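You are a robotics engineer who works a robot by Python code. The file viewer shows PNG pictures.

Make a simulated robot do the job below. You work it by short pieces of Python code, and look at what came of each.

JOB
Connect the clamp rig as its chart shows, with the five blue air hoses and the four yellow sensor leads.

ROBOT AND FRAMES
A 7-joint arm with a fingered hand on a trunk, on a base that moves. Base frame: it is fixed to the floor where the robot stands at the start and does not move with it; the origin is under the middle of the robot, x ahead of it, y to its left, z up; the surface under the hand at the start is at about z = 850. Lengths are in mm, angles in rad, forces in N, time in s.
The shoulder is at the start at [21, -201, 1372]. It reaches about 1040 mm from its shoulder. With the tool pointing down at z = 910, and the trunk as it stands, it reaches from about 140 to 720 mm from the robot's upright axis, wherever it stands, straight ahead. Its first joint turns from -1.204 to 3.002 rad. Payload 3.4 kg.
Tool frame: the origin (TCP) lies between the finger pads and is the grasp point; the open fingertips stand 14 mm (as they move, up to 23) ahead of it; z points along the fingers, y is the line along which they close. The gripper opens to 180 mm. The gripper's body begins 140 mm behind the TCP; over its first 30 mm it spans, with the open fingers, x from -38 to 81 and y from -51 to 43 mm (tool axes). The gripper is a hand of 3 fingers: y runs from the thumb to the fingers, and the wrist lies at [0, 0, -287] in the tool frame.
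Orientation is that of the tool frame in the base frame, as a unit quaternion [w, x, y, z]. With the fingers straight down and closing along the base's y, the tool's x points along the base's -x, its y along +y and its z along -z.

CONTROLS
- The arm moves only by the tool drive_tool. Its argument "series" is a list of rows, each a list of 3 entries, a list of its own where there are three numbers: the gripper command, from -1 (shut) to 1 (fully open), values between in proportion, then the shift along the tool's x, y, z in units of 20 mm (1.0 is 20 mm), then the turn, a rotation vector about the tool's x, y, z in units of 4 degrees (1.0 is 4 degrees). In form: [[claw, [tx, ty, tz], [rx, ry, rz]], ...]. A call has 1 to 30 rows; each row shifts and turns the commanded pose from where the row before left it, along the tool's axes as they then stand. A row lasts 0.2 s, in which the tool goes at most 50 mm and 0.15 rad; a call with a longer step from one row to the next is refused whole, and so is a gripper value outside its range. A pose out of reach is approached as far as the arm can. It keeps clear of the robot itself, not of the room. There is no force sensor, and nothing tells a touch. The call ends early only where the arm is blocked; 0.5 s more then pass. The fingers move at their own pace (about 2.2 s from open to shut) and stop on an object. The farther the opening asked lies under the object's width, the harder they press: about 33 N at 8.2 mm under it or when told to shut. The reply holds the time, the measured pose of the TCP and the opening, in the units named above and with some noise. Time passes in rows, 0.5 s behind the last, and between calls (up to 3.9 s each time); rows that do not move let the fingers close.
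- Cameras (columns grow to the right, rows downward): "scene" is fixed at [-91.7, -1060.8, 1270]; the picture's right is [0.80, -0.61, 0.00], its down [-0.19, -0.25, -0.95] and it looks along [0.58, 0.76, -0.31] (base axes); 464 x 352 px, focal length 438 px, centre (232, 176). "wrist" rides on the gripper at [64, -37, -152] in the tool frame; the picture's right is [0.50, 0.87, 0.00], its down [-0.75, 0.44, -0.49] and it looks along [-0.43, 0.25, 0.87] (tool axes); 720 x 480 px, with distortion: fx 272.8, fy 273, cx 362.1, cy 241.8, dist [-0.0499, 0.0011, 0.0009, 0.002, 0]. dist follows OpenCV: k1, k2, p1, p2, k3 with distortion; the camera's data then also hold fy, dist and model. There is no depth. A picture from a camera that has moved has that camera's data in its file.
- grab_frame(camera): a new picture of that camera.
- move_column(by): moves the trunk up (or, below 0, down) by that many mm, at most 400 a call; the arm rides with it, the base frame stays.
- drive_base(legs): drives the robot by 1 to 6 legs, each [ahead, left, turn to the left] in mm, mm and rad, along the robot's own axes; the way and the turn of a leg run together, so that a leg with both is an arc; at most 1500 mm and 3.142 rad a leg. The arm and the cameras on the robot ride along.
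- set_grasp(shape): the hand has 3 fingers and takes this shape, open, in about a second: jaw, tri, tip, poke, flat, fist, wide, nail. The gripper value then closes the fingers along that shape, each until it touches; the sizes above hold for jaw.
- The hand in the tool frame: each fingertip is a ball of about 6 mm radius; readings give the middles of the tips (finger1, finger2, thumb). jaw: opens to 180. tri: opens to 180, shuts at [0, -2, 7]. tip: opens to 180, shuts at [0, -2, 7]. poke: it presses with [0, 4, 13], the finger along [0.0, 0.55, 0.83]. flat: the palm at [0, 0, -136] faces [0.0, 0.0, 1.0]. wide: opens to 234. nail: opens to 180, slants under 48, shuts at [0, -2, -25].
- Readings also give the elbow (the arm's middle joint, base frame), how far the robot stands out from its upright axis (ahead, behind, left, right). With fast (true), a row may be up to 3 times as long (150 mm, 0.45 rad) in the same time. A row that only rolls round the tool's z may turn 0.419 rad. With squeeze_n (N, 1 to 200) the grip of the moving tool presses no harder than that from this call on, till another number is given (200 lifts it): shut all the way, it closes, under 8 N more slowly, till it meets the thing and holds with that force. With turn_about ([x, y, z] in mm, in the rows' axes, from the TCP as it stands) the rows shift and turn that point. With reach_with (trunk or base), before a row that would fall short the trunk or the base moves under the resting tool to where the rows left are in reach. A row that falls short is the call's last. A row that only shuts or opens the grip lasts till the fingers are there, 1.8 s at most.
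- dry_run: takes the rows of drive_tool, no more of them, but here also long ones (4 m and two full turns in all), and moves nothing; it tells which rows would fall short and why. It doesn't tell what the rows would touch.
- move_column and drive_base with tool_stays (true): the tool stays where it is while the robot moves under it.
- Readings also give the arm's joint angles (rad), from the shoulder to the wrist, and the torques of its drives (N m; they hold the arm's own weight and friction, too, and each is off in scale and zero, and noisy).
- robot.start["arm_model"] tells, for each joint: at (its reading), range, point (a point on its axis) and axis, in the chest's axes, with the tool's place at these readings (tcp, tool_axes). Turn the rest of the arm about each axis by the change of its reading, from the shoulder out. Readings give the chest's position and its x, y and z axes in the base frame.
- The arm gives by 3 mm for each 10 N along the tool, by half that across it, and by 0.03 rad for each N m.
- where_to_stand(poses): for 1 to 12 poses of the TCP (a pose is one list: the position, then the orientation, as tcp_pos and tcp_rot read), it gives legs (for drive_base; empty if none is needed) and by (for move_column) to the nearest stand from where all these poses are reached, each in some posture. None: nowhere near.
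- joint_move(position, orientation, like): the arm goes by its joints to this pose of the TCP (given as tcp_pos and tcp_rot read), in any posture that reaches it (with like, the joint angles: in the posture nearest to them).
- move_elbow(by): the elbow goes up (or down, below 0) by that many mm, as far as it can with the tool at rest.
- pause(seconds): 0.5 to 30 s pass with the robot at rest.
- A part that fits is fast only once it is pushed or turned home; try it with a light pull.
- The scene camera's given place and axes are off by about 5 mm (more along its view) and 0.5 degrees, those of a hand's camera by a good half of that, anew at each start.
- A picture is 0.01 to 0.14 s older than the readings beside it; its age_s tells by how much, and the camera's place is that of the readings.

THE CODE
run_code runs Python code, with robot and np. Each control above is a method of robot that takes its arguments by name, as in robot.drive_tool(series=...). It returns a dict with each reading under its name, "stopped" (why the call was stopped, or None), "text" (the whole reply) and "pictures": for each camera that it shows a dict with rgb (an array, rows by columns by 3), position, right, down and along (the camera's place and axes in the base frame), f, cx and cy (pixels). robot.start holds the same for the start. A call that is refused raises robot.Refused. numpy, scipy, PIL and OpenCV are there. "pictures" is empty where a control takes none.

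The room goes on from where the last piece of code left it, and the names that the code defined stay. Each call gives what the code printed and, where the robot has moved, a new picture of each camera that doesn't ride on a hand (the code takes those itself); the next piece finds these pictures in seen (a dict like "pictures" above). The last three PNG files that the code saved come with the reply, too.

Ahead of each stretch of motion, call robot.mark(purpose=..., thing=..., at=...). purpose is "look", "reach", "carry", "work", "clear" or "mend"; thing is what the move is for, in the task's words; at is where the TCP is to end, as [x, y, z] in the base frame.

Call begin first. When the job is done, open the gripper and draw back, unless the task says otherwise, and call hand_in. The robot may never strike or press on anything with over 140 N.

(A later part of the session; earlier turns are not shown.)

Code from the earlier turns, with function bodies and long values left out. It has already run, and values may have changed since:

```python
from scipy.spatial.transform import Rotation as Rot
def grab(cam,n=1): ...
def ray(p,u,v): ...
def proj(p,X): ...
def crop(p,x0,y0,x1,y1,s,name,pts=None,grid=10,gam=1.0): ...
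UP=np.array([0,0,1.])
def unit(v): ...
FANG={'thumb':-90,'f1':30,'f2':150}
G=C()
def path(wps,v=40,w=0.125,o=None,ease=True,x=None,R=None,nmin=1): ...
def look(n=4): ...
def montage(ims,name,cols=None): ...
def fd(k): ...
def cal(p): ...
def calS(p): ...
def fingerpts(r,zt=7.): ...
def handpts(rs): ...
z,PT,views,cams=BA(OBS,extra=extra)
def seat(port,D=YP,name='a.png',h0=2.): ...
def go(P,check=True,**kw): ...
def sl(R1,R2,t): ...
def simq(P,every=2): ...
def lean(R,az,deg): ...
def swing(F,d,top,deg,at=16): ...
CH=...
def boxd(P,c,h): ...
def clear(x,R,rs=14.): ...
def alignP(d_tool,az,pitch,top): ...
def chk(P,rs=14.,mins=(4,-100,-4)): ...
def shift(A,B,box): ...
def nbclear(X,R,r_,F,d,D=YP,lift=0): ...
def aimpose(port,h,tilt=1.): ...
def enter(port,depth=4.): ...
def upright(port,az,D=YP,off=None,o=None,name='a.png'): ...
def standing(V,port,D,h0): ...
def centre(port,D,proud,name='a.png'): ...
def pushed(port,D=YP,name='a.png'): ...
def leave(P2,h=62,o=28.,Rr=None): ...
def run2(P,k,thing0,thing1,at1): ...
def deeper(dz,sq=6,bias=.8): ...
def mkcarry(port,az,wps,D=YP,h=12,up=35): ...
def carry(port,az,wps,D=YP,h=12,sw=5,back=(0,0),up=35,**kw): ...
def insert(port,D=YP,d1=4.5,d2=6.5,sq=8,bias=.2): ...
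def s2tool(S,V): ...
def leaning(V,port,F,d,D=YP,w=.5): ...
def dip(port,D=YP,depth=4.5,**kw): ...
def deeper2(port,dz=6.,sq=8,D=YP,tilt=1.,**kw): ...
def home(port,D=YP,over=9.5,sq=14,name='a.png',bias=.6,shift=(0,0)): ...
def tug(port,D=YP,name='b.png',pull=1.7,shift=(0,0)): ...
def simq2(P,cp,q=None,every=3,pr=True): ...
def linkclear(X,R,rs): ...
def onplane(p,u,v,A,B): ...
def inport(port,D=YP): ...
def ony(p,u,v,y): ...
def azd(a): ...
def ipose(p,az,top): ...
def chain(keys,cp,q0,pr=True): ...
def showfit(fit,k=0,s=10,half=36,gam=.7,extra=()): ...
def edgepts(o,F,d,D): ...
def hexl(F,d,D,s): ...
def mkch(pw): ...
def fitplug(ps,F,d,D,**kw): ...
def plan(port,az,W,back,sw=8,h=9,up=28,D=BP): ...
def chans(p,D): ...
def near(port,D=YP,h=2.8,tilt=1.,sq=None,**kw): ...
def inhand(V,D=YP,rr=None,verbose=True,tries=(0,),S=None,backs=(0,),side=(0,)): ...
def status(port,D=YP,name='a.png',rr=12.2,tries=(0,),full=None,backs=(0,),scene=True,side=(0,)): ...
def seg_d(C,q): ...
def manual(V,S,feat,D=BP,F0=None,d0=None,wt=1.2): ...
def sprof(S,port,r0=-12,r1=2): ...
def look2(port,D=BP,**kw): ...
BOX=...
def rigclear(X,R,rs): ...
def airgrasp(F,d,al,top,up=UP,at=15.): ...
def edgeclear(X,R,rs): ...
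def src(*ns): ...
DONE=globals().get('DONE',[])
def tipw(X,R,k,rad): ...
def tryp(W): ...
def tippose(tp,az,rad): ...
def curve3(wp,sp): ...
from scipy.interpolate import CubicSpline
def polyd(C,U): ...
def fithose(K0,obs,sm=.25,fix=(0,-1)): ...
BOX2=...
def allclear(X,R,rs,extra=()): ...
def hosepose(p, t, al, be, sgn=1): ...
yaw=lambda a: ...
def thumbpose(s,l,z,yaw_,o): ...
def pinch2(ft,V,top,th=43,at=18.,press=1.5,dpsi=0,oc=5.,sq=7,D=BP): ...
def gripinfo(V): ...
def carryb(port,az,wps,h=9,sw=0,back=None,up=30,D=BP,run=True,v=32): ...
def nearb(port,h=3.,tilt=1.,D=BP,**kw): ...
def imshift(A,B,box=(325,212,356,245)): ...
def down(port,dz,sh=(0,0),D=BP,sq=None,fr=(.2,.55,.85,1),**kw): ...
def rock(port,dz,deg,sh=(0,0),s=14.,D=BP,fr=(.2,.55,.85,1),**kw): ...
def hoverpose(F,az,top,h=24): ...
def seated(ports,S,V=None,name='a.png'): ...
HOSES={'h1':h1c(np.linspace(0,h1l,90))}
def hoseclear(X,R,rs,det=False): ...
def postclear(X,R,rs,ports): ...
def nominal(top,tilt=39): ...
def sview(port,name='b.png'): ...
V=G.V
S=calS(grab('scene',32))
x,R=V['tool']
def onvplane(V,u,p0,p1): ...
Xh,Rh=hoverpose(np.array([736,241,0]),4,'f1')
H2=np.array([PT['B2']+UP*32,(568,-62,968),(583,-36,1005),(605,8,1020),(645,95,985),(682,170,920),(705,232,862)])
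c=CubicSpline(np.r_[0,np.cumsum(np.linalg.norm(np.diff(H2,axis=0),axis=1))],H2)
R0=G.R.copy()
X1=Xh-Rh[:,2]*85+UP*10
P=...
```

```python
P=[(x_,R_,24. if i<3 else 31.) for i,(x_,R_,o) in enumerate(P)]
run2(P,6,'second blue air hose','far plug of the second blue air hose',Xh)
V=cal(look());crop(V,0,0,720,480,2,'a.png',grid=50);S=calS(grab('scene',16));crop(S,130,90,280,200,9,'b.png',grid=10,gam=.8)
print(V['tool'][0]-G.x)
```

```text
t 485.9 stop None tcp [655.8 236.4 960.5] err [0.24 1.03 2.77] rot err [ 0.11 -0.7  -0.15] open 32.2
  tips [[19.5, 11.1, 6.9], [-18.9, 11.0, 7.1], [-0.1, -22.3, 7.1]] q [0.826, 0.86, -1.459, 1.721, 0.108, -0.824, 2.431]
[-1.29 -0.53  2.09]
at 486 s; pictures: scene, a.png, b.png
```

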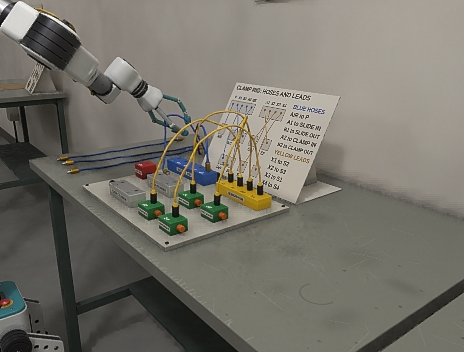

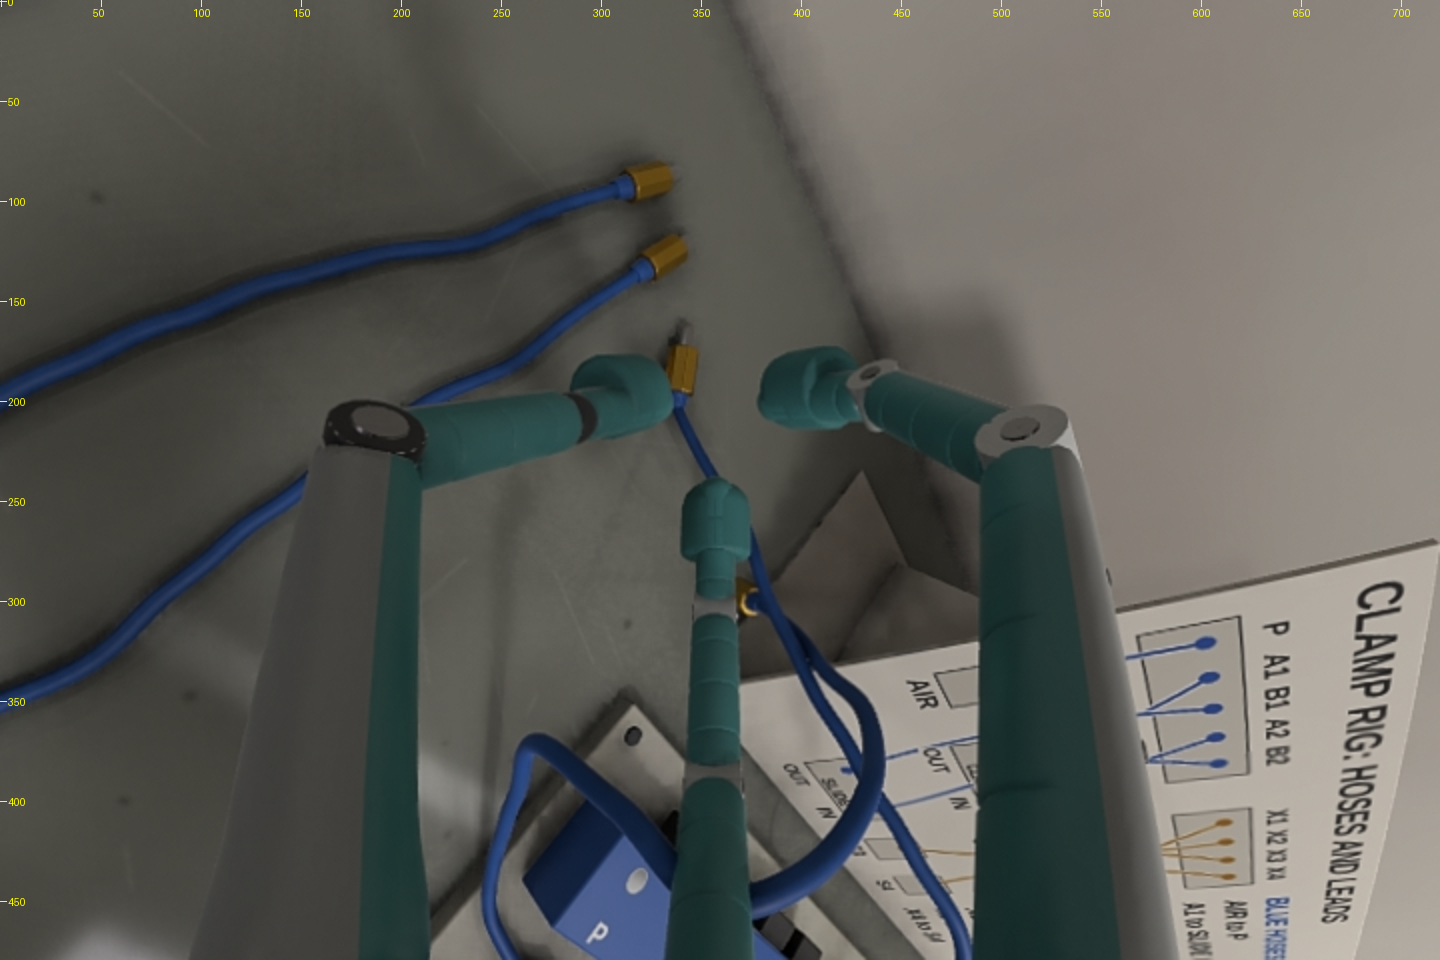

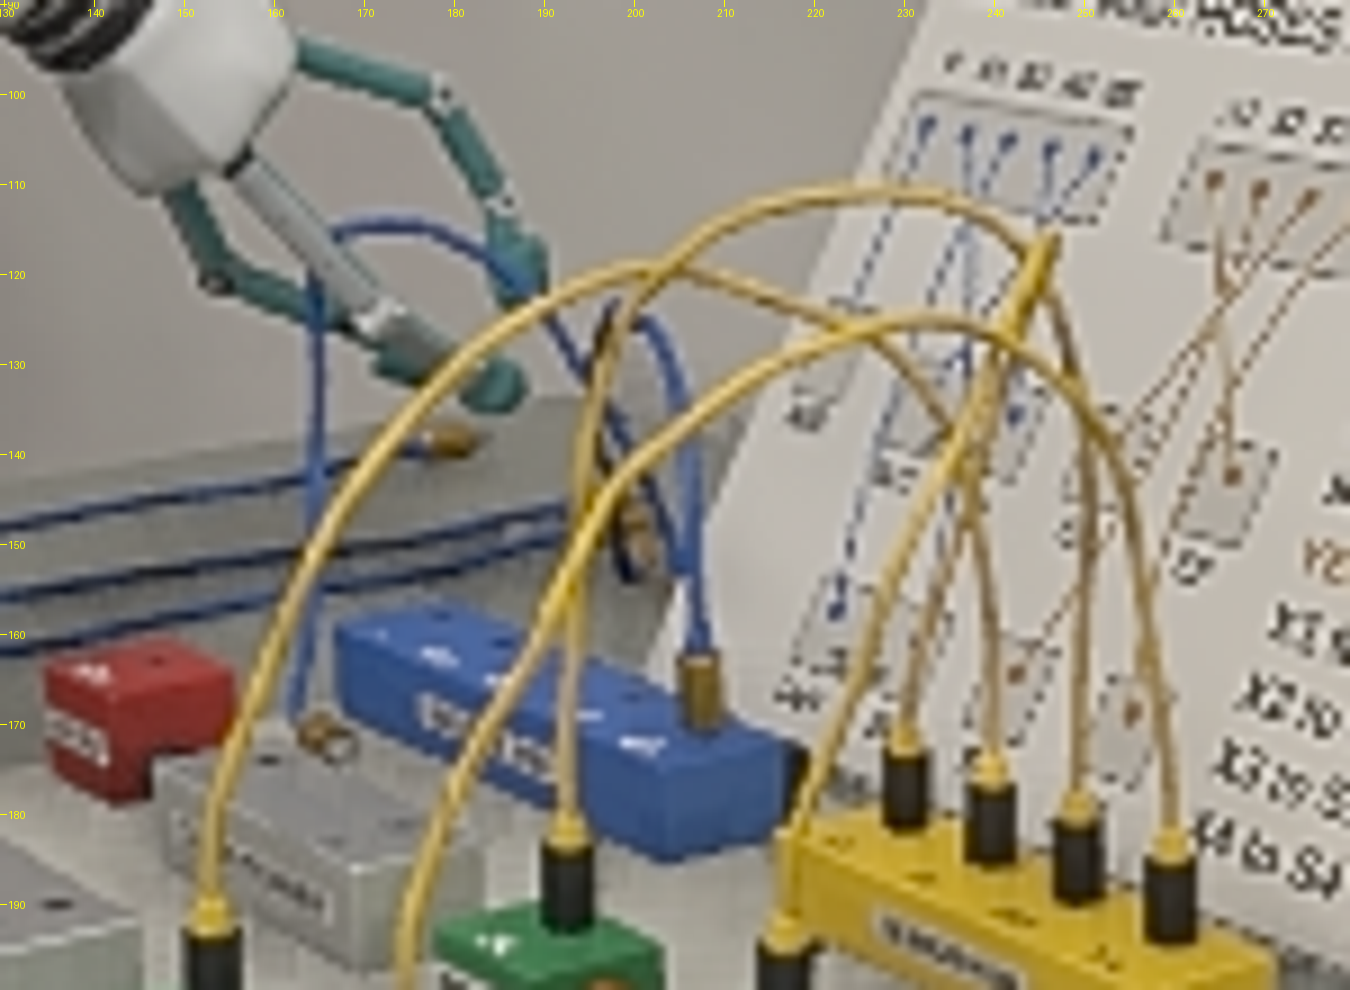

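```python
V=cal(look(12));G.V=V;S=calS(grab('scene',64));G.S=S
crop(V,220,230,520,480,5,'a.png',grid=10,gam=.6);crop(S,150,105,220,190,16,'b.png',grid=5,gam=.8);crop(S,120,80,350,260,6,'c.png',grid=10,gam=.9)
print([k for k in dir(G) if not k.startswith('_')])
```

```text
['F', 'P', 'R', 'S', 'V', 'brad', 'd', 'ft', 'h1', 'last', 'log', 'o', 'off', 'pin', 'proud', 'thing', 'top', 'x']
at 486 s; pictures: a.png, b.png, c.png
```

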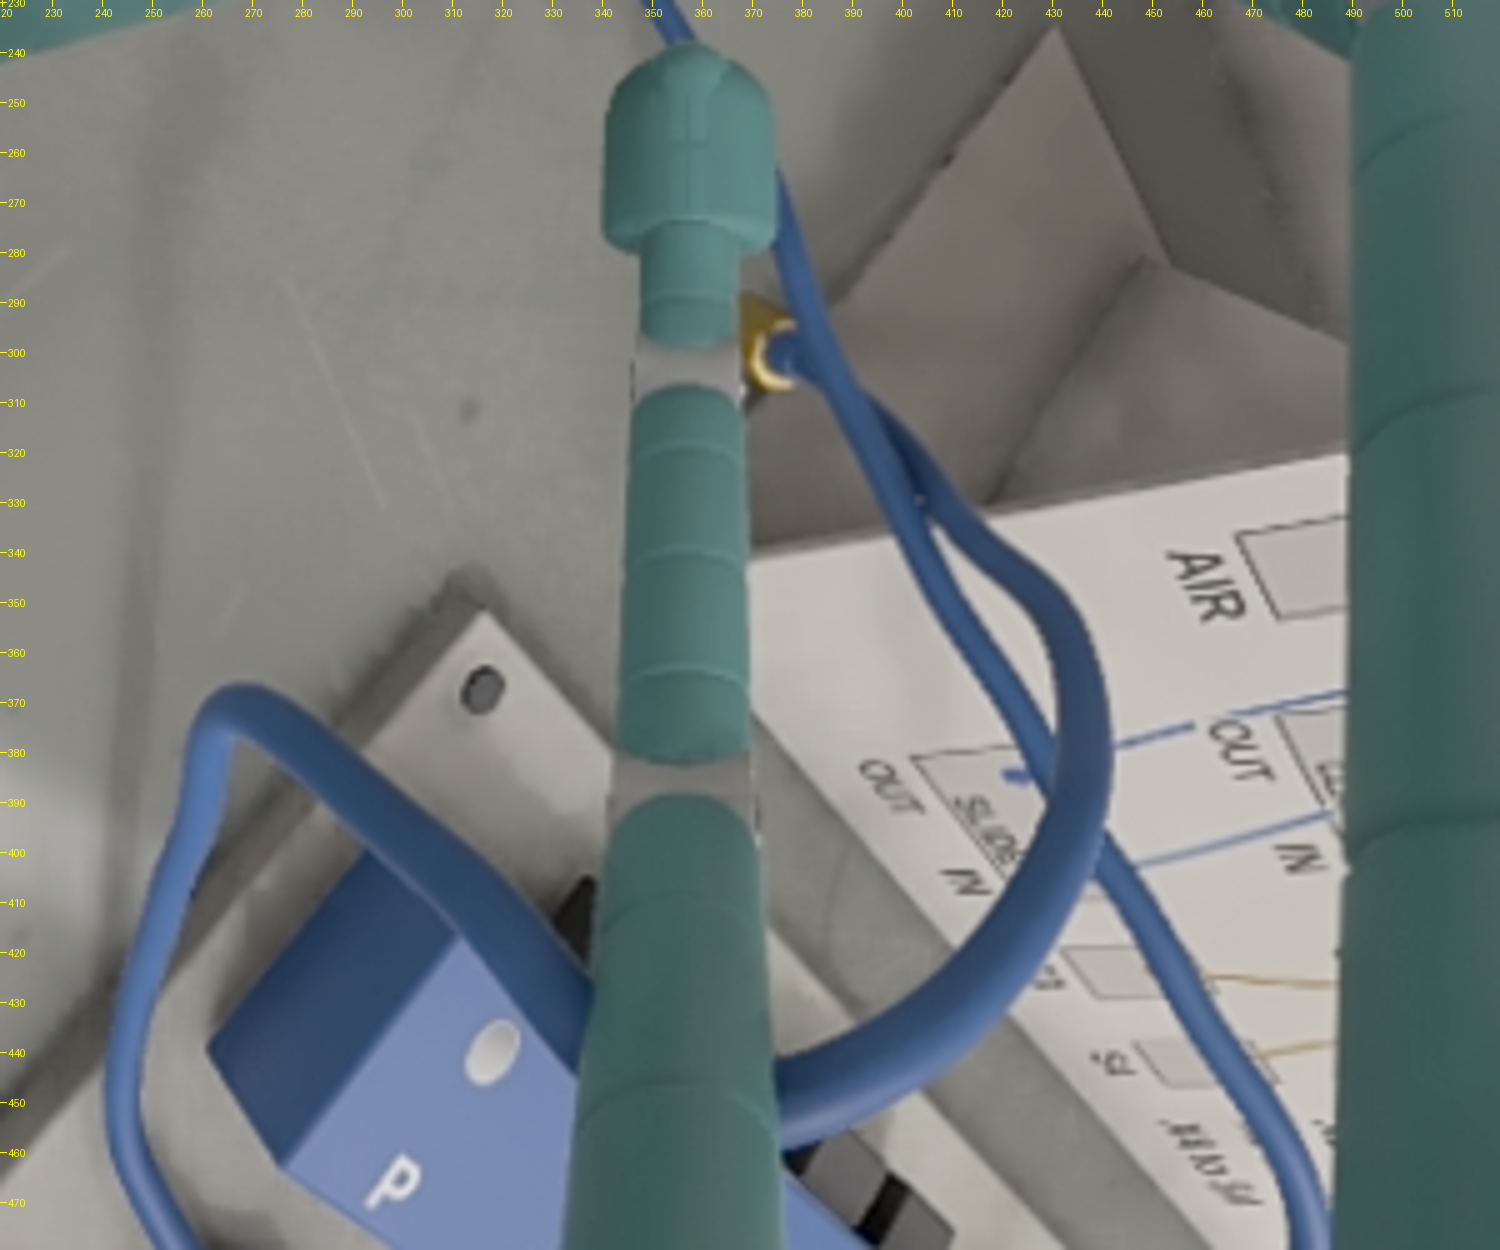

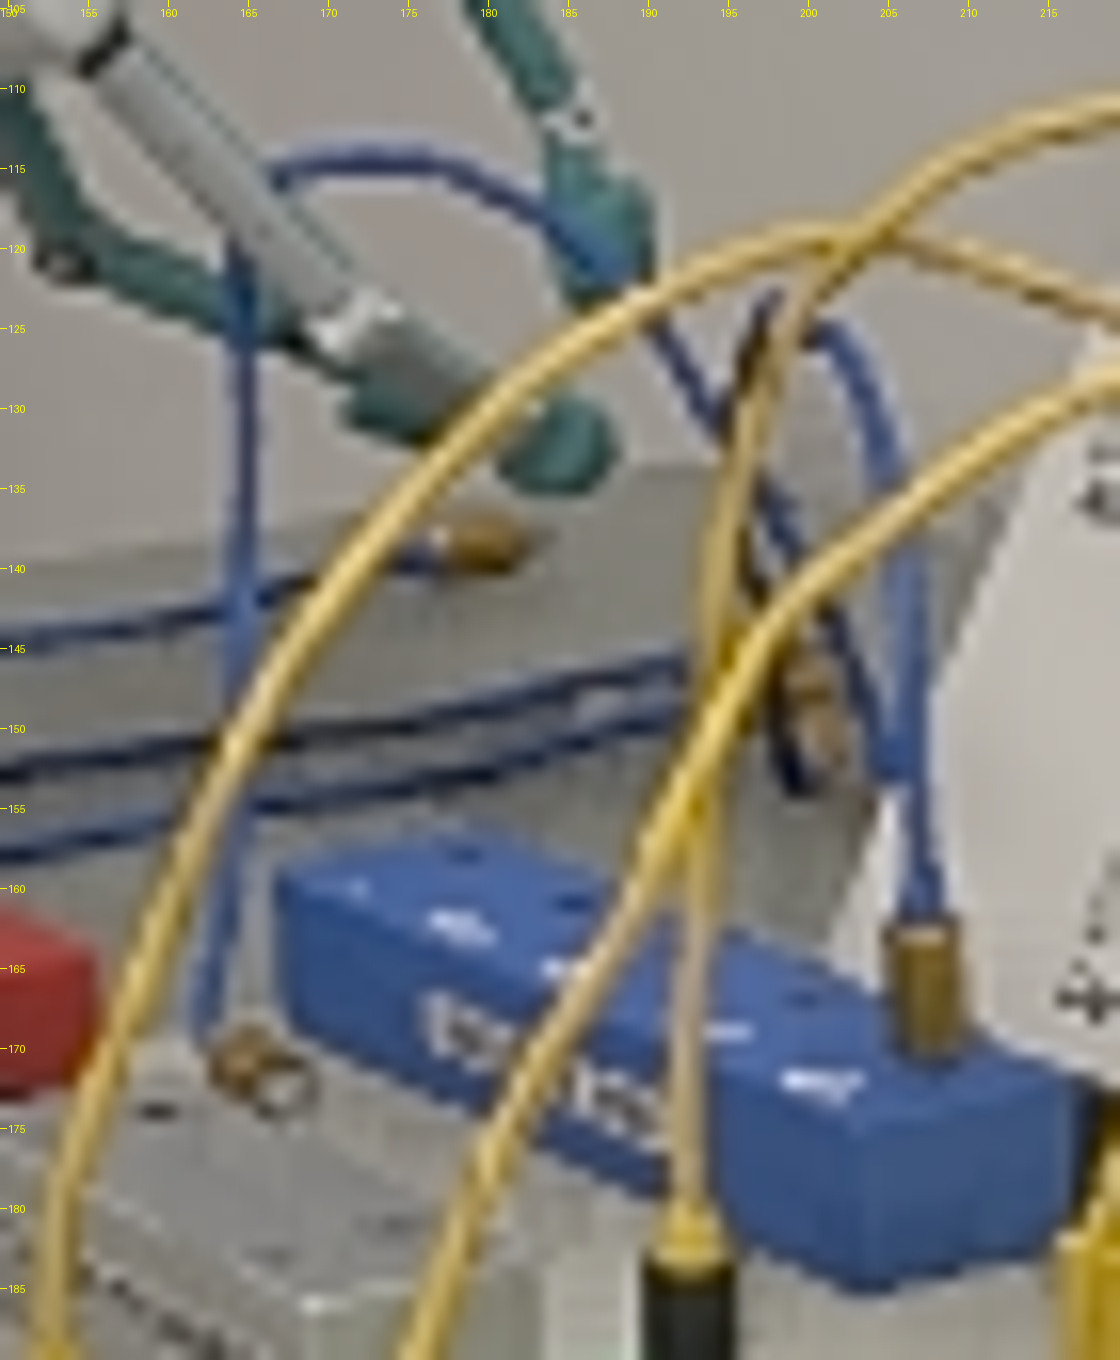

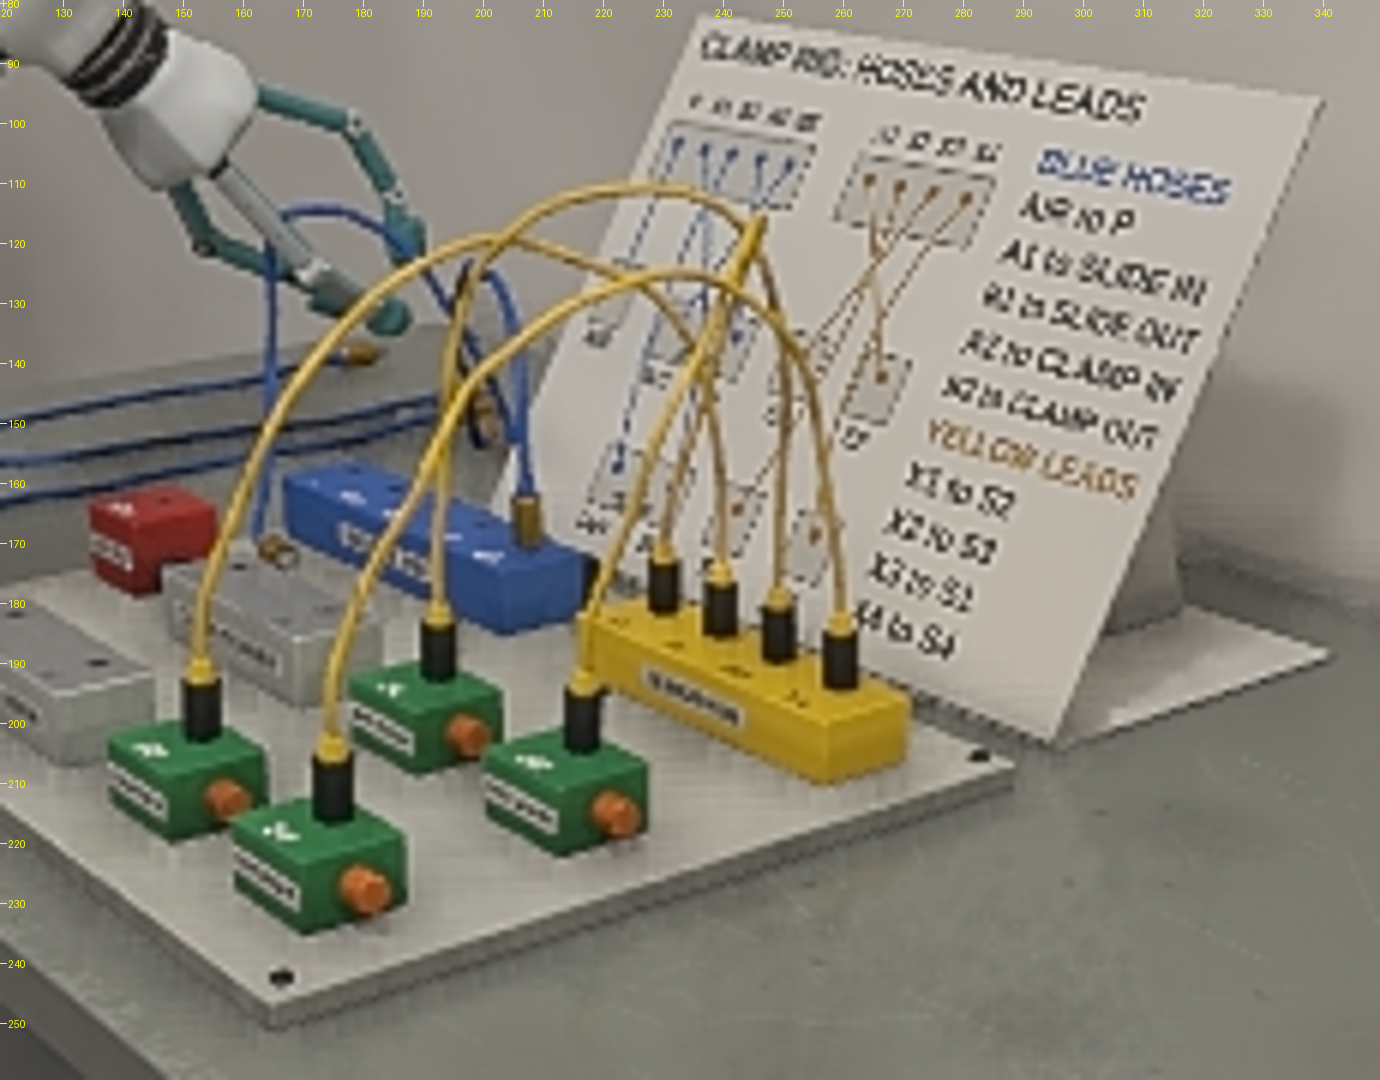

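```python
x,R=V['tool']
Uw=[(255,479),(244,455),(247,425),(257,395),(262,373),(270,370),(285,383),(310,407),(337,435),(376,449),(400,439),(422,417),(435,385),(431,353),(412,332),(395,314),(381,302)]
Us=np.array([(162.3,169),(163.5,160),(164.3,145),(164.8,130),(164.3,120),(166.5,115.5),(171,114.5),(177,115),(183,118),(188,122),(194,131),(199,138.5),(205,153)])
H=handpts(22.);Pw=H[:,:3]@R.T+x
for u in Uw:
    d=ray(V,*u);t=np.arange(60,380,1.);Q=np.array(V['position'])+t[:,None]*d;e=polyd(Us,proj(S,Q))
    i=[j for j in range(1,len(t)-1) if abs(e[j])<=abs(e[j-1]) and abs(e[j])<=abs(e[j+1]) and abs(e[j])<1.5]
    print(u,[(Q[j].round().tolist(),t[j],round(float((np.linalg.norm(Pw-Q[j],axis=1)).min()),1),int((np.linalg.norm(Pw-Q[j],axis=1)).argmin())) for j in i])
print(Pw[42:84:3].round(),np.linalg.norm(Pw[42:84:3]-V['position'],axis=1).round(),proj(V,Pw[42:84:3]).round(),proj(S,Pw[42:84:3]).round(1))
```

```text
(255, 479) [([502.0, 95.0, 877.0], np.float64(295.0), 159.8, 55)]
(244, 455) [([508.0, 110.0, 865.0], np.float64(293.0), 158.3, 55)]
(247, 425) [([528.0, 137.0, 879.0], np.float64(262.0), 127.3, 57)]
(257, 395) [([550.0, 170.0, 910.0], np.float64(216.0), 82.9, 59)]
(262, 373) [([562.0, 188.0, 925.0], np.float64(193.0), 63.3, 61)]
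(270, 370) [([566.0, 194.0, 938.0], np.float64(179.0), 51.5, 60)]
(285, 383) [([566.0, 192.0, 955.0], np.float64(166.0), 38.2, 58)]
(310, 407) [([566.0, 190.0, 979.0], np.float64(148.0), 21.3, 53)]
(337, 435) [([566.0, 189.0, 1001.0], np.float64(134.0), 7.8, 50)]
(376, 449) [([572.0, 183.0, 1015.0], np.float64(130.0), 8.5, 49)]
(400, 439) [([580.0, 177.0, 1018.0], np.float64(134.0), 18.2, 50)]
(422, 417) [([594.0, 170.0, 1017.0], np.float64(143.0), 29.4, 52), ([619.0, 66.0, 955.0], np.float64(266.0), 119.6, 59)]
(435, 385) [([613.0, 159.0, 1009.0], np.float64(161.0), 40.7, 57), ([624.0, 131.0, 992.0], np.float64(195.0), 58.8, 60)]
(431, 353) [([628.0, 161.0, 998.0], np.float64(170.0), 42.5, 62), ([633.0, 152.0, 992.0], np.float64(182.0), 47.5, 63)]
(412, 332) [([616.0, 198.0, 1010.0], np.float64(131.0), 41.9, 60), ([648.0, 141.0, 961.0], np.float64(213.0), 55.8, 69)]
(395, 314) [([614.0, 212.0, 1009.0], np.float64(122.0), 47.0, 61), ([665.0, 132.0, 927.0], np.float64(247.0), 77.5, 69)]
(381, 302) [([611.0, 222.0, 1009.0], np.float64(115.0), 51.6, 19), ([675.0, 129.0, 899.0], np.float64(272.0), 97.9, 74)]
[[ 543.  199. 1042.]
 [ 553.  194. 1029.]
 [ 562.  189. 1016.]
 [ 572.  184. 1003.]
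 [ 581.  179.  990.]
 [ 588.  178.  984.]
 [ 597.  182.  977.]
 [ 606.  185.  970.]
 [ 616.  188.  964.]
 [ 625.  192.  957.]
 [ 629.  195.  956.]
 [ 636.  201.  953.]
 [ 642.  206.  951.]
 [ 649.  212.  949.]] [104. 113. 124. 136. 149. 155. 159. 164. 169. 175. 176. 177. 179. 181.] [[352. 586.]
 [353. 516.]
 [354. 467.]
 [355. 430.]
 [356. 403.]
 [356. 387.]
 [356. 363.]
 [356. 342.]
 [357. 323.]
 [357. 306.]
 [357. 296.]
 [357. 282.]
 [357. 269.]
 [357. 255.]] [[155.8 107.6]
 [159.4 111.5]
 [163.  115.4]
 [166.6 119.3]
 [170.2 123.1]
 [172.  124.9]
 [174.1 126.4]
 [176.2 127.9]
 [178.3 129.3]
 [180.3 130.8]
 [180.9 130.9]
 [181.7 131. ]
 [182.6 131.2]
 [183.4 131.3]]
at 486 s; pictures: none, as the robot has not moved
```

```python
DONE.remove('CI');DONE.remove('A2');V0=V
X=G.x+np.array([-55,0,22.])
robot.mark(purpose='mend',thing='first blue air hose, caught on a finger',at=X.tolist())
P=path([(X,G.R)],v=14,o=31);chk(P,22);go(P)
V=cal(look(8));G.V=V;S=calS(grab('scene',32));G.S=S
crop(V,0,0,720,480,2,'a.png',grid=50,gam=.8);crop(S,110,80,230,190,11,'b.png',grid=10,gam=.8)
```

```text
rows 6 min clearance chart/rig/table [110.66 109.18  90.21] [0 0 0]
every row is in reach
t 487.6 stop None tcp [600.4 234.  982.8] err [-0.16 -1.37  3.07] rot err [ 0.11 -0.7  -0.15] open 32.2
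  tips [[19.5, 11.1, 6.9], [-18.9, 11.0, 7.1], [-0.1, -22.3, 7.1]] q [0.784, 0.972, -1.461, 1.932, 0.054, -0.918, 2.482]
at 488 s; pictures: scene, a.png, b.png
```

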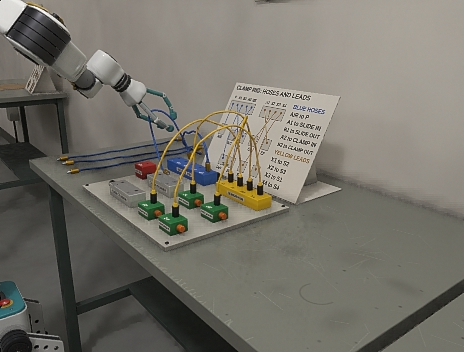

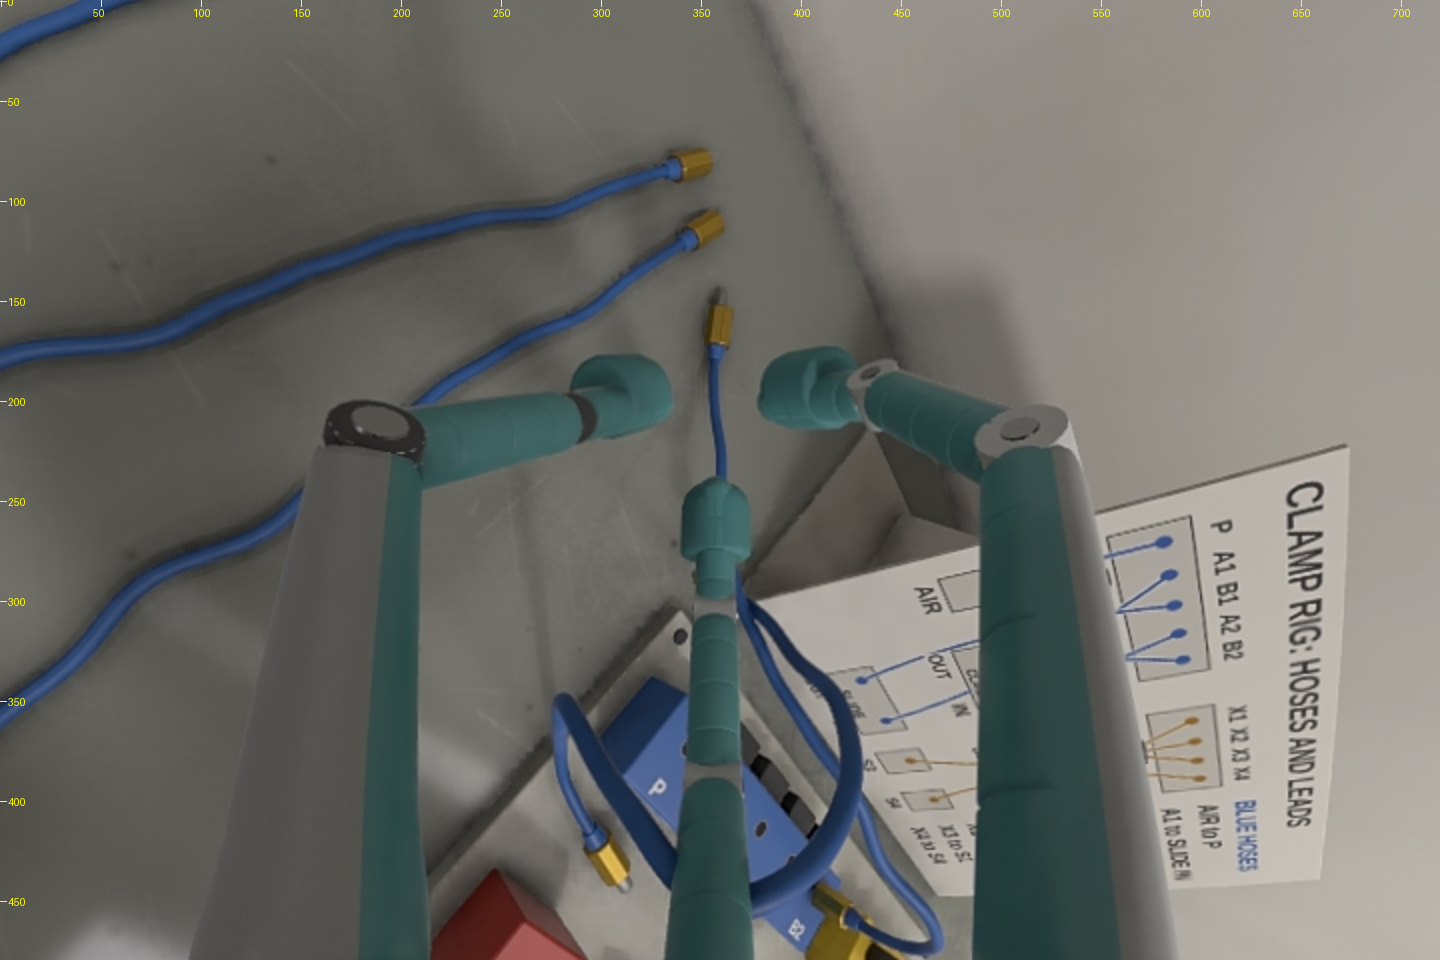

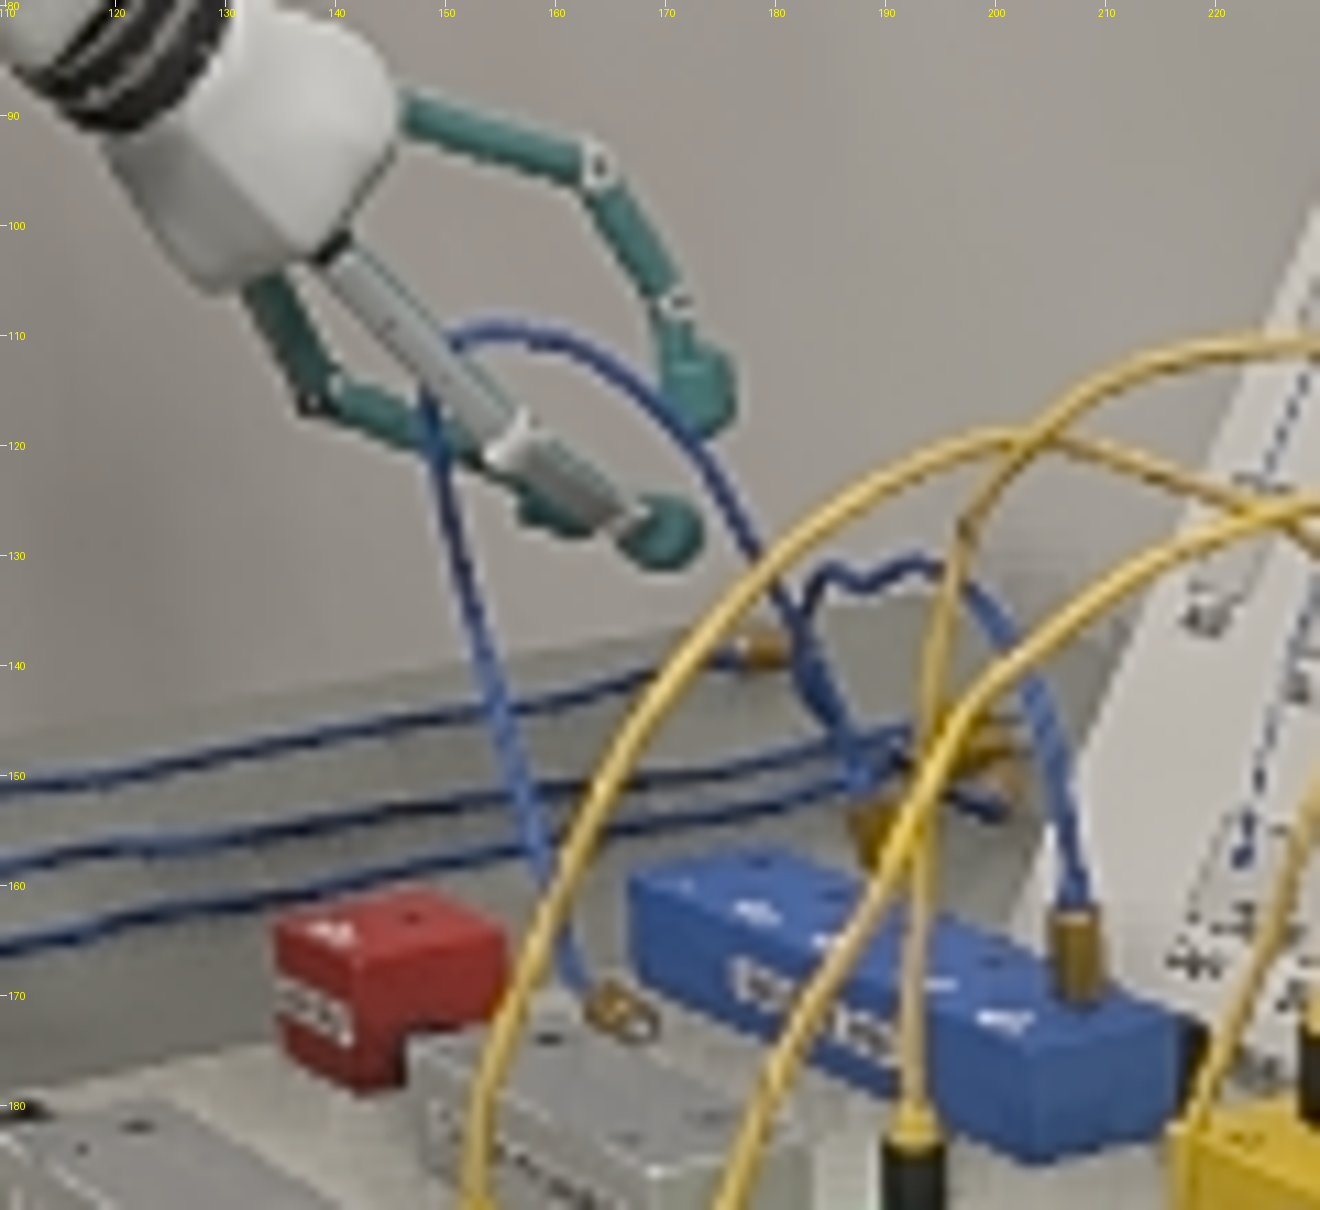

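```python
V=cal(look(16));G.V=V;S=calS(grab('scene',64));G.S=S
montage([crop(v,305,400,410,480,8,None,grid=10,gam=.55) for v in(V0,V)],'a.png')
crop(S,135,98,165,128,36,'b.png',grid=5,gam=.8)
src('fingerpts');print(fingerpts(22.),fingerpts(6.),fingerpts(60.),fingerpts(96.));print(FANG)
print(robot.start.keys())
```

```text
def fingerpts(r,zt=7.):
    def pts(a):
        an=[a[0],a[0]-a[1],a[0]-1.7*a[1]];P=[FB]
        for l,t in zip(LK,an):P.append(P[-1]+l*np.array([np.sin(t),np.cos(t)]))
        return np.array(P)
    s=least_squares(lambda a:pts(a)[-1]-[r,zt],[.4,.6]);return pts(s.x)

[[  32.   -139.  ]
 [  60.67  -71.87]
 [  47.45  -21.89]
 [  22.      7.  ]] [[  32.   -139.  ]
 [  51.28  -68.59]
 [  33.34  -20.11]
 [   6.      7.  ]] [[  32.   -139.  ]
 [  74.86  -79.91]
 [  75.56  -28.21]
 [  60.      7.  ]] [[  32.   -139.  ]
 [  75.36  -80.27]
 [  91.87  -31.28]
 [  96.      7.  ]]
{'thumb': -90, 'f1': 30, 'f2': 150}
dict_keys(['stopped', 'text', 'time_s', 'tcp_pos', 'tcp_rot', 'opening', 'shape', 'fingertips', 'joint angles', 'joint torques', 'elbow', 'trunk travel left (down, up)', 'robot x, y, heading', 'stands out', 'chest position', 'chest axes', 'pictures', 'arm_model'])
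at 488 s; pictures: a.png, b.png
```

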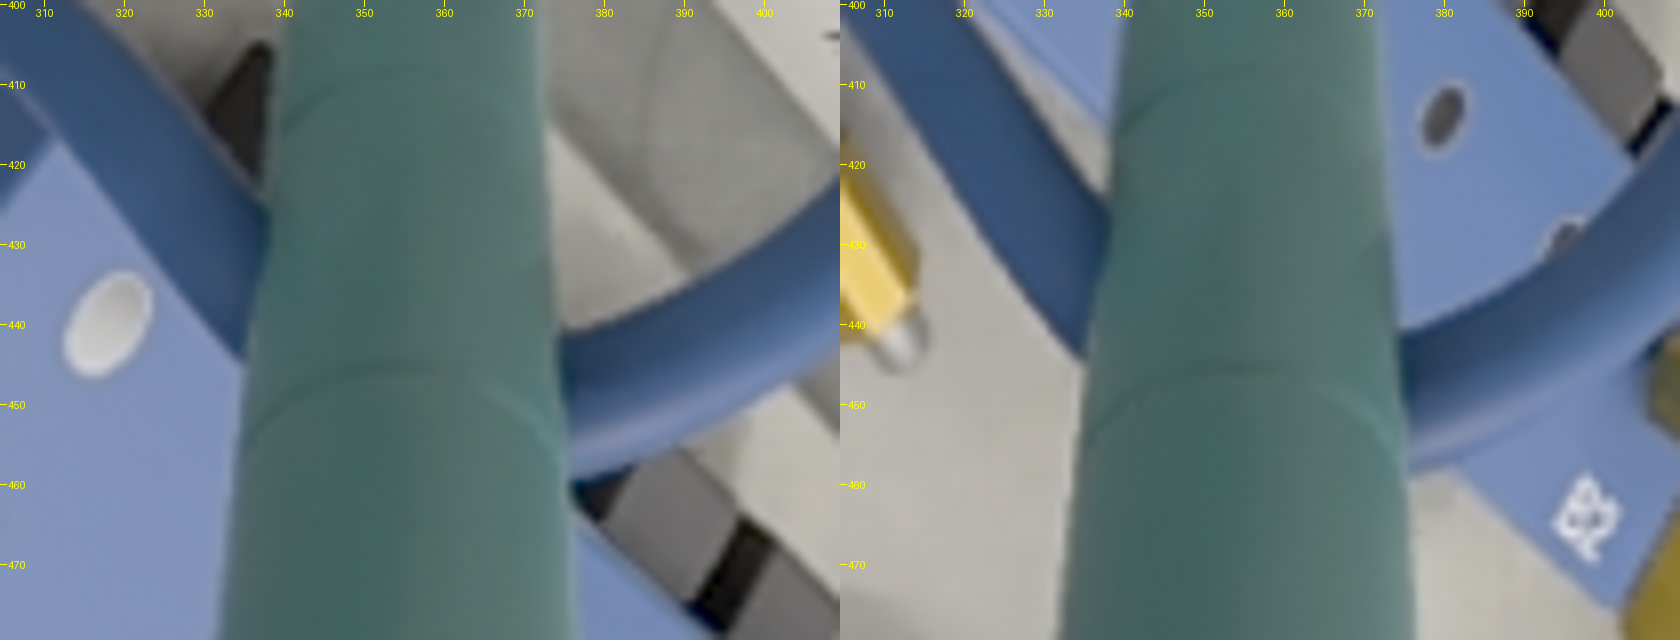

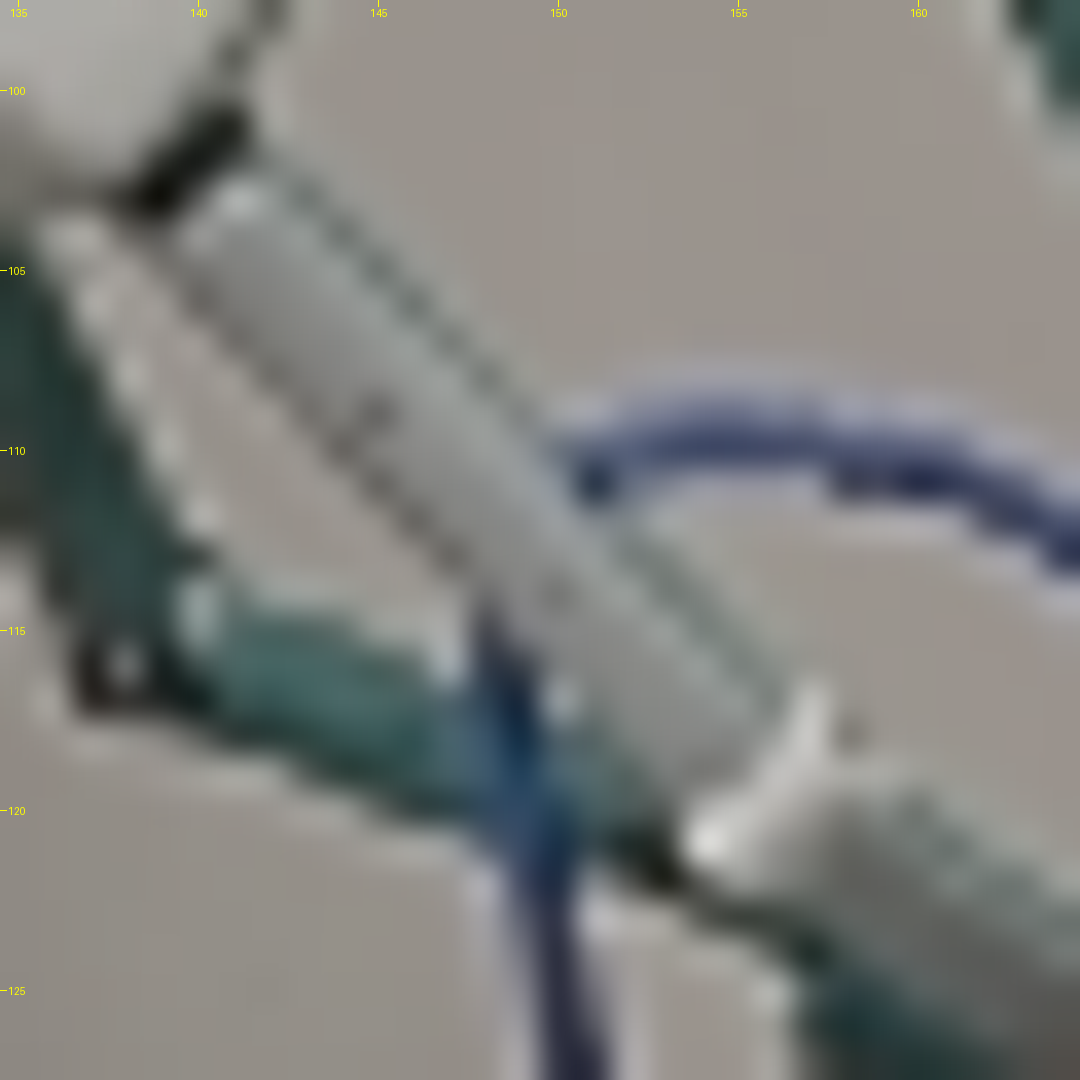

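```python
x,R=V['tool']
fp=fingerpts(22.);JT=np.r_[(fd('f2')*(fp[0][0]*.47+fp[1][0]*.53))[:2],fp[0][1]*.47+fp[1][1]*.53];print(JT,x+R@JT,proj(V,x+R@JT),proj(S,x+R@JT))
def f2down(az,tilt):
    z=azd(az)*np.sin(np.radians(tilt))-UP*np.cos(np.radians(tilt));o=unit(-UP-z*(z@-UP));t=fd('f2')
    A=np.array([t,np.cross([0,0,1.],t),[0,0,1.]]).T;B=np.array([o,np.cross(z,o),z]).T;return B@A.T
print([j['range'] for j in robot.start['arm_model']['joints']] if 'joints' in robot.start['arm_model'] else robot.start['arm_model'])
for az,tl in((-80,80),(-65,80),(-50,85)):
    Rt=f2down(az,tl);print(az,tl,np.degrees(Rot.from_matrix(Rt@G.R.T).as_rotvec()))
    W=[(np.array([505,190,1095.]),0),(np.array([485,205,1125.]),.25),(np.array([480,205,1110.]),.7),(np.array([480,205,1070.]),1)]
    P=path([(j-sl(G.R,Rt,t)@JT,sl(G.R,Rt,t)) for j,t in W],v=25,w=.12,o=31);chk(P,22);simq(P,4)
```

```text
[ -40.87   23.6  -103.42] [ 510.89  186.72 1035.27] [[354.58 454.75]] [[148.52 111.18]]
{'at': [1.29643, 1.76435, -1.03777, 2.34677, 1.78757, -1.72194, -0.95941], 'range': [[-1.15192, 2.96706], [-0.40143, 2.56563], [-2.56563, 2.56563], [0.03491, 2.51327], [-2.86234, 2.86234], [-2.00713, 2.00713], [-3.00197, 3.00197]], 'point': [[18.7, -117.8, 1.3], [18.7, -192.7, 1.8], [-2.7, -305.9, 8.4], [-22.0, -575.4, 32.4], [87.0, -536.8, 56.3], [320.4, -453.5, 92.5], [320.6, -454.2, 37.5]], 'axis': [[0.0, -1.0, 0.006], [-0.2701, -0.0058, -0.9628], [-0.1853, -0.981, 0.0579], [-0.2474, 0.1036, 0.9634], [0.8086, 0.5699, 0.1464], [0.5746, -0.8183, 0.0123], [0.0036, -0.0125, -0.9999]], 'slides': [False, False, False, False, False, False, False], 'tcp': [321.5, -457.0, -194.7], 'tool_axes': [[-1.0, -0.0008, -0.0036], [-0.0007, 0.9999, -0.0125], [0.0036, -0.0125, -0.9999]]}
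-80 80 [  28.27  -65.96 -101.39]
rows 22 min clearance chart/rig/table [149.94 130.6  123.9 ] [0 0 0]
would fall short: row 18, 19, 20, 21, 22 (row 18: joint 7 at its end (1 is at the shoulder); short by 13.0 mm and 0.122 rad; another posture of the arm reaches the last pose; with reach_with the robot looks for a place from which the rows are in reach)
0 [ 0.79  0.99 -1.45  1.96  0.1  -0.92  2.45] 0.0 0.0 [ 155.  -44. 1271.] [ 389.  222. 1189.]
4 [ 0.76  0.99 -1.34  2.11  0.   -1.17  2.61] 0.0 0.0 [ 151.  -45. 1269.] [ 363.  248. 1244.]
8 [ 0.58  0.83 -1.17  2.05 -0.32 -1.47  2.88] 0.0 0.0 [ 148.   -3. 1206.] [ 350.  295. 1227.]
12 [ 0.34  0.54 -0.84  1.89 -0.71 -1.6   2.98] 0.0 0.0 [ 117.   82. 1121.] [ 362.  332. 1201.]
16 [ 0.14 -0.33  0.01  1.66 -1.56 -1.05  2.98] 3.0 1.1 [  61.  382. 1078.] [ 400.  359. 1187.]
20 [ 0.22 -0.38  0.08  1.74 -1.49 -1.29  2.98] 46.9 15.3 [  90.  400. 1093.] [ 409.  335. 1241.]
21 [ 0.23 -0.38  0.09  1.75 -1.48 -1.32  2.98] 53.1 17.1 [  93.  400. 1094.] [ 408.  330. 1247.]
-65 80 [ 35.24 -59.34 -88.42]
rows 20 min clearance chart/rig/table [149.98 130.64 123.95] [0 0 0]
would fall short: row 17, 18, 19, 20 (row 17: joint 7 at its end (1 is at the shoulder); short by 10.0 mm and 0.087 rad; another posture of the arm reaches the last pose; with reach_with the robot looks for a place from which the rows are in reach)
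0 [ 0.79  0.99 -1.45  1.96  0.1  -0.92  2.45] 0.0 0.0 [ 155.  -44. 1271.] [ 389.  222. 1190.]
4 [ 0.75  1.   -1.33  2.11  0.   -1.15  2.62] 0.0 0.0 [ 148.  -47. 1270.] [ 362.  245. 1246.]
8 [ 0.55  0.85 -1.14  2.07 -0.33 -1.42  2.92] 0.0 0.0 [ 139.   -9. 1206.] [ 344.  288. 1228.]
12 [ 0.24  0.49 -0.72  1.92 -0.76 -1.47  2.98] 0.0 0.0 [  90.   97. 1103.] [ 353.  320. 1201.]
16 [ 0.1  -0.38  0.07  1.74 -1.49 -0.9   2.98] 7.6 2.8 [  46.  400. 1082.] [ 382.  342. 1190.]
19 [ 0.14 -0.38  0.09  1.8  -1.39 -1.07  2.98] 35.0 12.1 [  61.  400. 1085.] [ 382.  322. 1219.]
-50 85 [ 40.6  -57.31 -72.34]
rows 19 min clearance chart/rig/table [149.67 130.11 123.21] [0 0 0]
would fall short: row 17, 18, 19 (row 17: joint 7 at its end (1 is at the shoulder); short by 13.0 mm and 0.122 rad; another posture of the arm reaches the last pose; with reach_with the robot looks for a place from which the rows are in reach)
0 [ 0.79  0.99 -1.45  1.95  0.1  -0.92  2.45] 0.0 0.0 [ 155.  -44. 1271.] [ 389.  222. 1189.]
4 [ 0.75  1.02 -1.33  2.12  0.01 -1.1   2.61] 0.0 0.0 [ 144.  -51. 1274.] [ 361.  238. 1246.]
8 [ 0.52  0.89 -1.13  2.09 -0.36 -1.31  2.94] 0.0 0.0 [ 126.  -20. 1212.] [ 334.  274. 1227.]
12 [ 0.15  0.49 -0.63  1.95 -0.8  -1.27  2.98] 0.0 0.0 [  60.   94. 1095.] [ 336.  301. 1194.]
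16 [ 0.01 -0.38  0.09  1.81 -1.42 -0.66  2.98] 9.3 3.5 [  17.  399. 1078.] [ 351.  321. 1174.]
18 [ 0.03 -0.38  0.1   1.85 -1.34 -0.75  2.98] 24.5 9.1 [  22.  399. 1078.] [ 349.  310. 1188.]
at 488 s; pictures: scene
```

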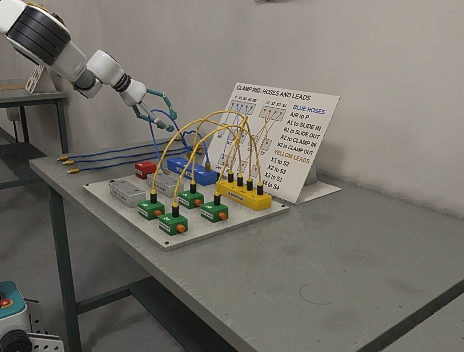

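```python
for az,tl in((0,80),(30,80),(60,80),(85,80),(60,65)):
    Rt=f2down(az,tl);print(az,tl,np.degrees(Rot.from_matrix(Rt@G.R.T).as_rotvec()))
    W=[(np.array([505,190,1095.]),0),(np.array([490,205,1120.]),.25),(np.array([485,210,1100.]),.7),(np.array([485,210,1060.]),1)]
    P=path([(j-sl(G.R,Rt,t)@JT,sl(G.R,Rt,t)) for j,t in W],v=25,w=.12,o=31);chk(P,22);simq(P,5)
```

```text
0 80 [ 55.56 -28.06 -30.71]
rows 14 min clearance chart/rig/table [148.94 129.56 123.21] [0 0 0]
every row is in reach
0 [ 0.79  0.99 -1.45  1.95  0.1  -0.92  2.45] 0.0 0.0 [ 155.  -44. 1271.] [ 389.  221. 1189.]
5 [ 0.67  1.06 -1.24  2.14 -0.01 -0.96  2.73] 0.0 0.0 [ 125.  -61. 1274.] [ 353.  220. 1251.]
10 [ 0.05  0.73 -0.56  2.05 -0.41 -0.74  2.98] 0.0 0.0 [  24.   14. 1140.] [ 322.  210. 1193.]
13 [-0.13  0.32 -0.24  1.94 -0.54 -0.47  2.92] 0.0 0.0 [ -34.  143. 1067.] [ 312.  210. 1139.]
30 80 [ 60.12 -12.56  -3.68]
rows 13 min clearance chart/rig/table [148.41 129.36 122.94] [0 0 0]
every row is in reach
0 [ 0.79  0.99 -1.45  1.95  0.1  -0.92  2.45] 0.0 0.0 [ 156.  -44. 1271.] [ 390.  221. 1189.]
5 [ 0.7   1.12 -1.25  2.15  0.13 -0.78  2.63] 0.0 0.0 [ 117.  -74. 1294.] [ 359.  195. 1257.]
10 [ 0.06  0.94 -0.6   2.   -0.06 -0.26  2.86] 0.0 0.0 [  25.  -42. 1198.] [ 339.  137. 1181.]
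12 [-0.05  0.81 -0.46  1.93  0.02 -0.09  2.76] 0.0 0.0 [  -1.  -10. 1159.] [ 335.  124. 1138.]
60 80 [61.8   3.46 23.38]
rows 14 min clearance chart/rig/table [148.22 129.57 123.27] [0 0 0]
every row is in reach
0 [ 0.79  0.99 -1.45  1.95  0.1  -0.92  2.45] 0.0 0.0 [ 156.  -44. 1271.] [ 391.  221. 1189.]
5 [ 0.8   1.16 -1.32  2.16  0.34 -0.7   2.43] 0.0 0.0 [ 121.  -80. 1314.] [ 370.  182. 1266.]
10 [ 0.95  1.26 -1.58  2.    0.65  0.08  2.37] 0.0 0.0 [ 105.  -96. 1348.] [ 384.   94. 1206.]
13 [ 1.    1.18 -1.78  1.78  0.59  0.54  2.53] 0.0 0.0 [ 127.  -85. 1336.] [ 399.   60. 1139.]
85 80 [60.94 17.13 45.83]
rows 15 min clearance chart/rig/table [148.71 130.62 124.78] [0 0 0]
every row is in reach
0 [ 0.8   0.99 -1.45  1.95  0.1  -0.92  2.45] 0.0 0.0 [ 156.  -44. 1272.] [ 391.  221. 1190.]
5 [ 0.88  1.17 -1.38  2.16  0.52 -0.66  2.25] 0.0 0.0 [ 125.  -83. 1328.] [ 380.  173. 1272.]
10 [ 0.85  1.2  -1.14  1.94  2.13 -0.55  0.9 ] 0.0 0.0 [ 117.  -89. 1336.] [ 423.   81. 1225.]
14 [ 0.63  0.99 -0.83  1.51  2.56 -1.1   0.47] 0.0 0.0 [ 137.  -49. 1263.] [ 470.   38. 1139.]
60 65 [50.43 12.48 18.43]
rows 12 min clearance chart/rig/table [148.41 129.99 123.88] [0 0 0]
every row is in reach
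0 [ 0.79  0.99 -1.45  1.95  0.1  -0.92  2.45] 0.0 0.0 [ 156.  -44. 1272.] [ 391.  221. 1189.]
5 [ 0.84  1.15 -1.34  2.16  0.45 -0.73  2.37] 0.0 0.0 [ 126.  -79. 1318.] [ 378.  182. 1270.]
10 [ 0.81  1.2  -1.21  1.98  1.84 -0.32  1.31] 0.1 0.0 [ 113.  -87. 1327.] [ 407.   91. 1196.]
11 [ 0.71  1.17 -1.09  1.92  2.04 -0.4   1.12] 0.0 0.0 [ 111.  -83. 1312.] [ 412.   83. 1181.]
at 488 s; pictures: scene
```

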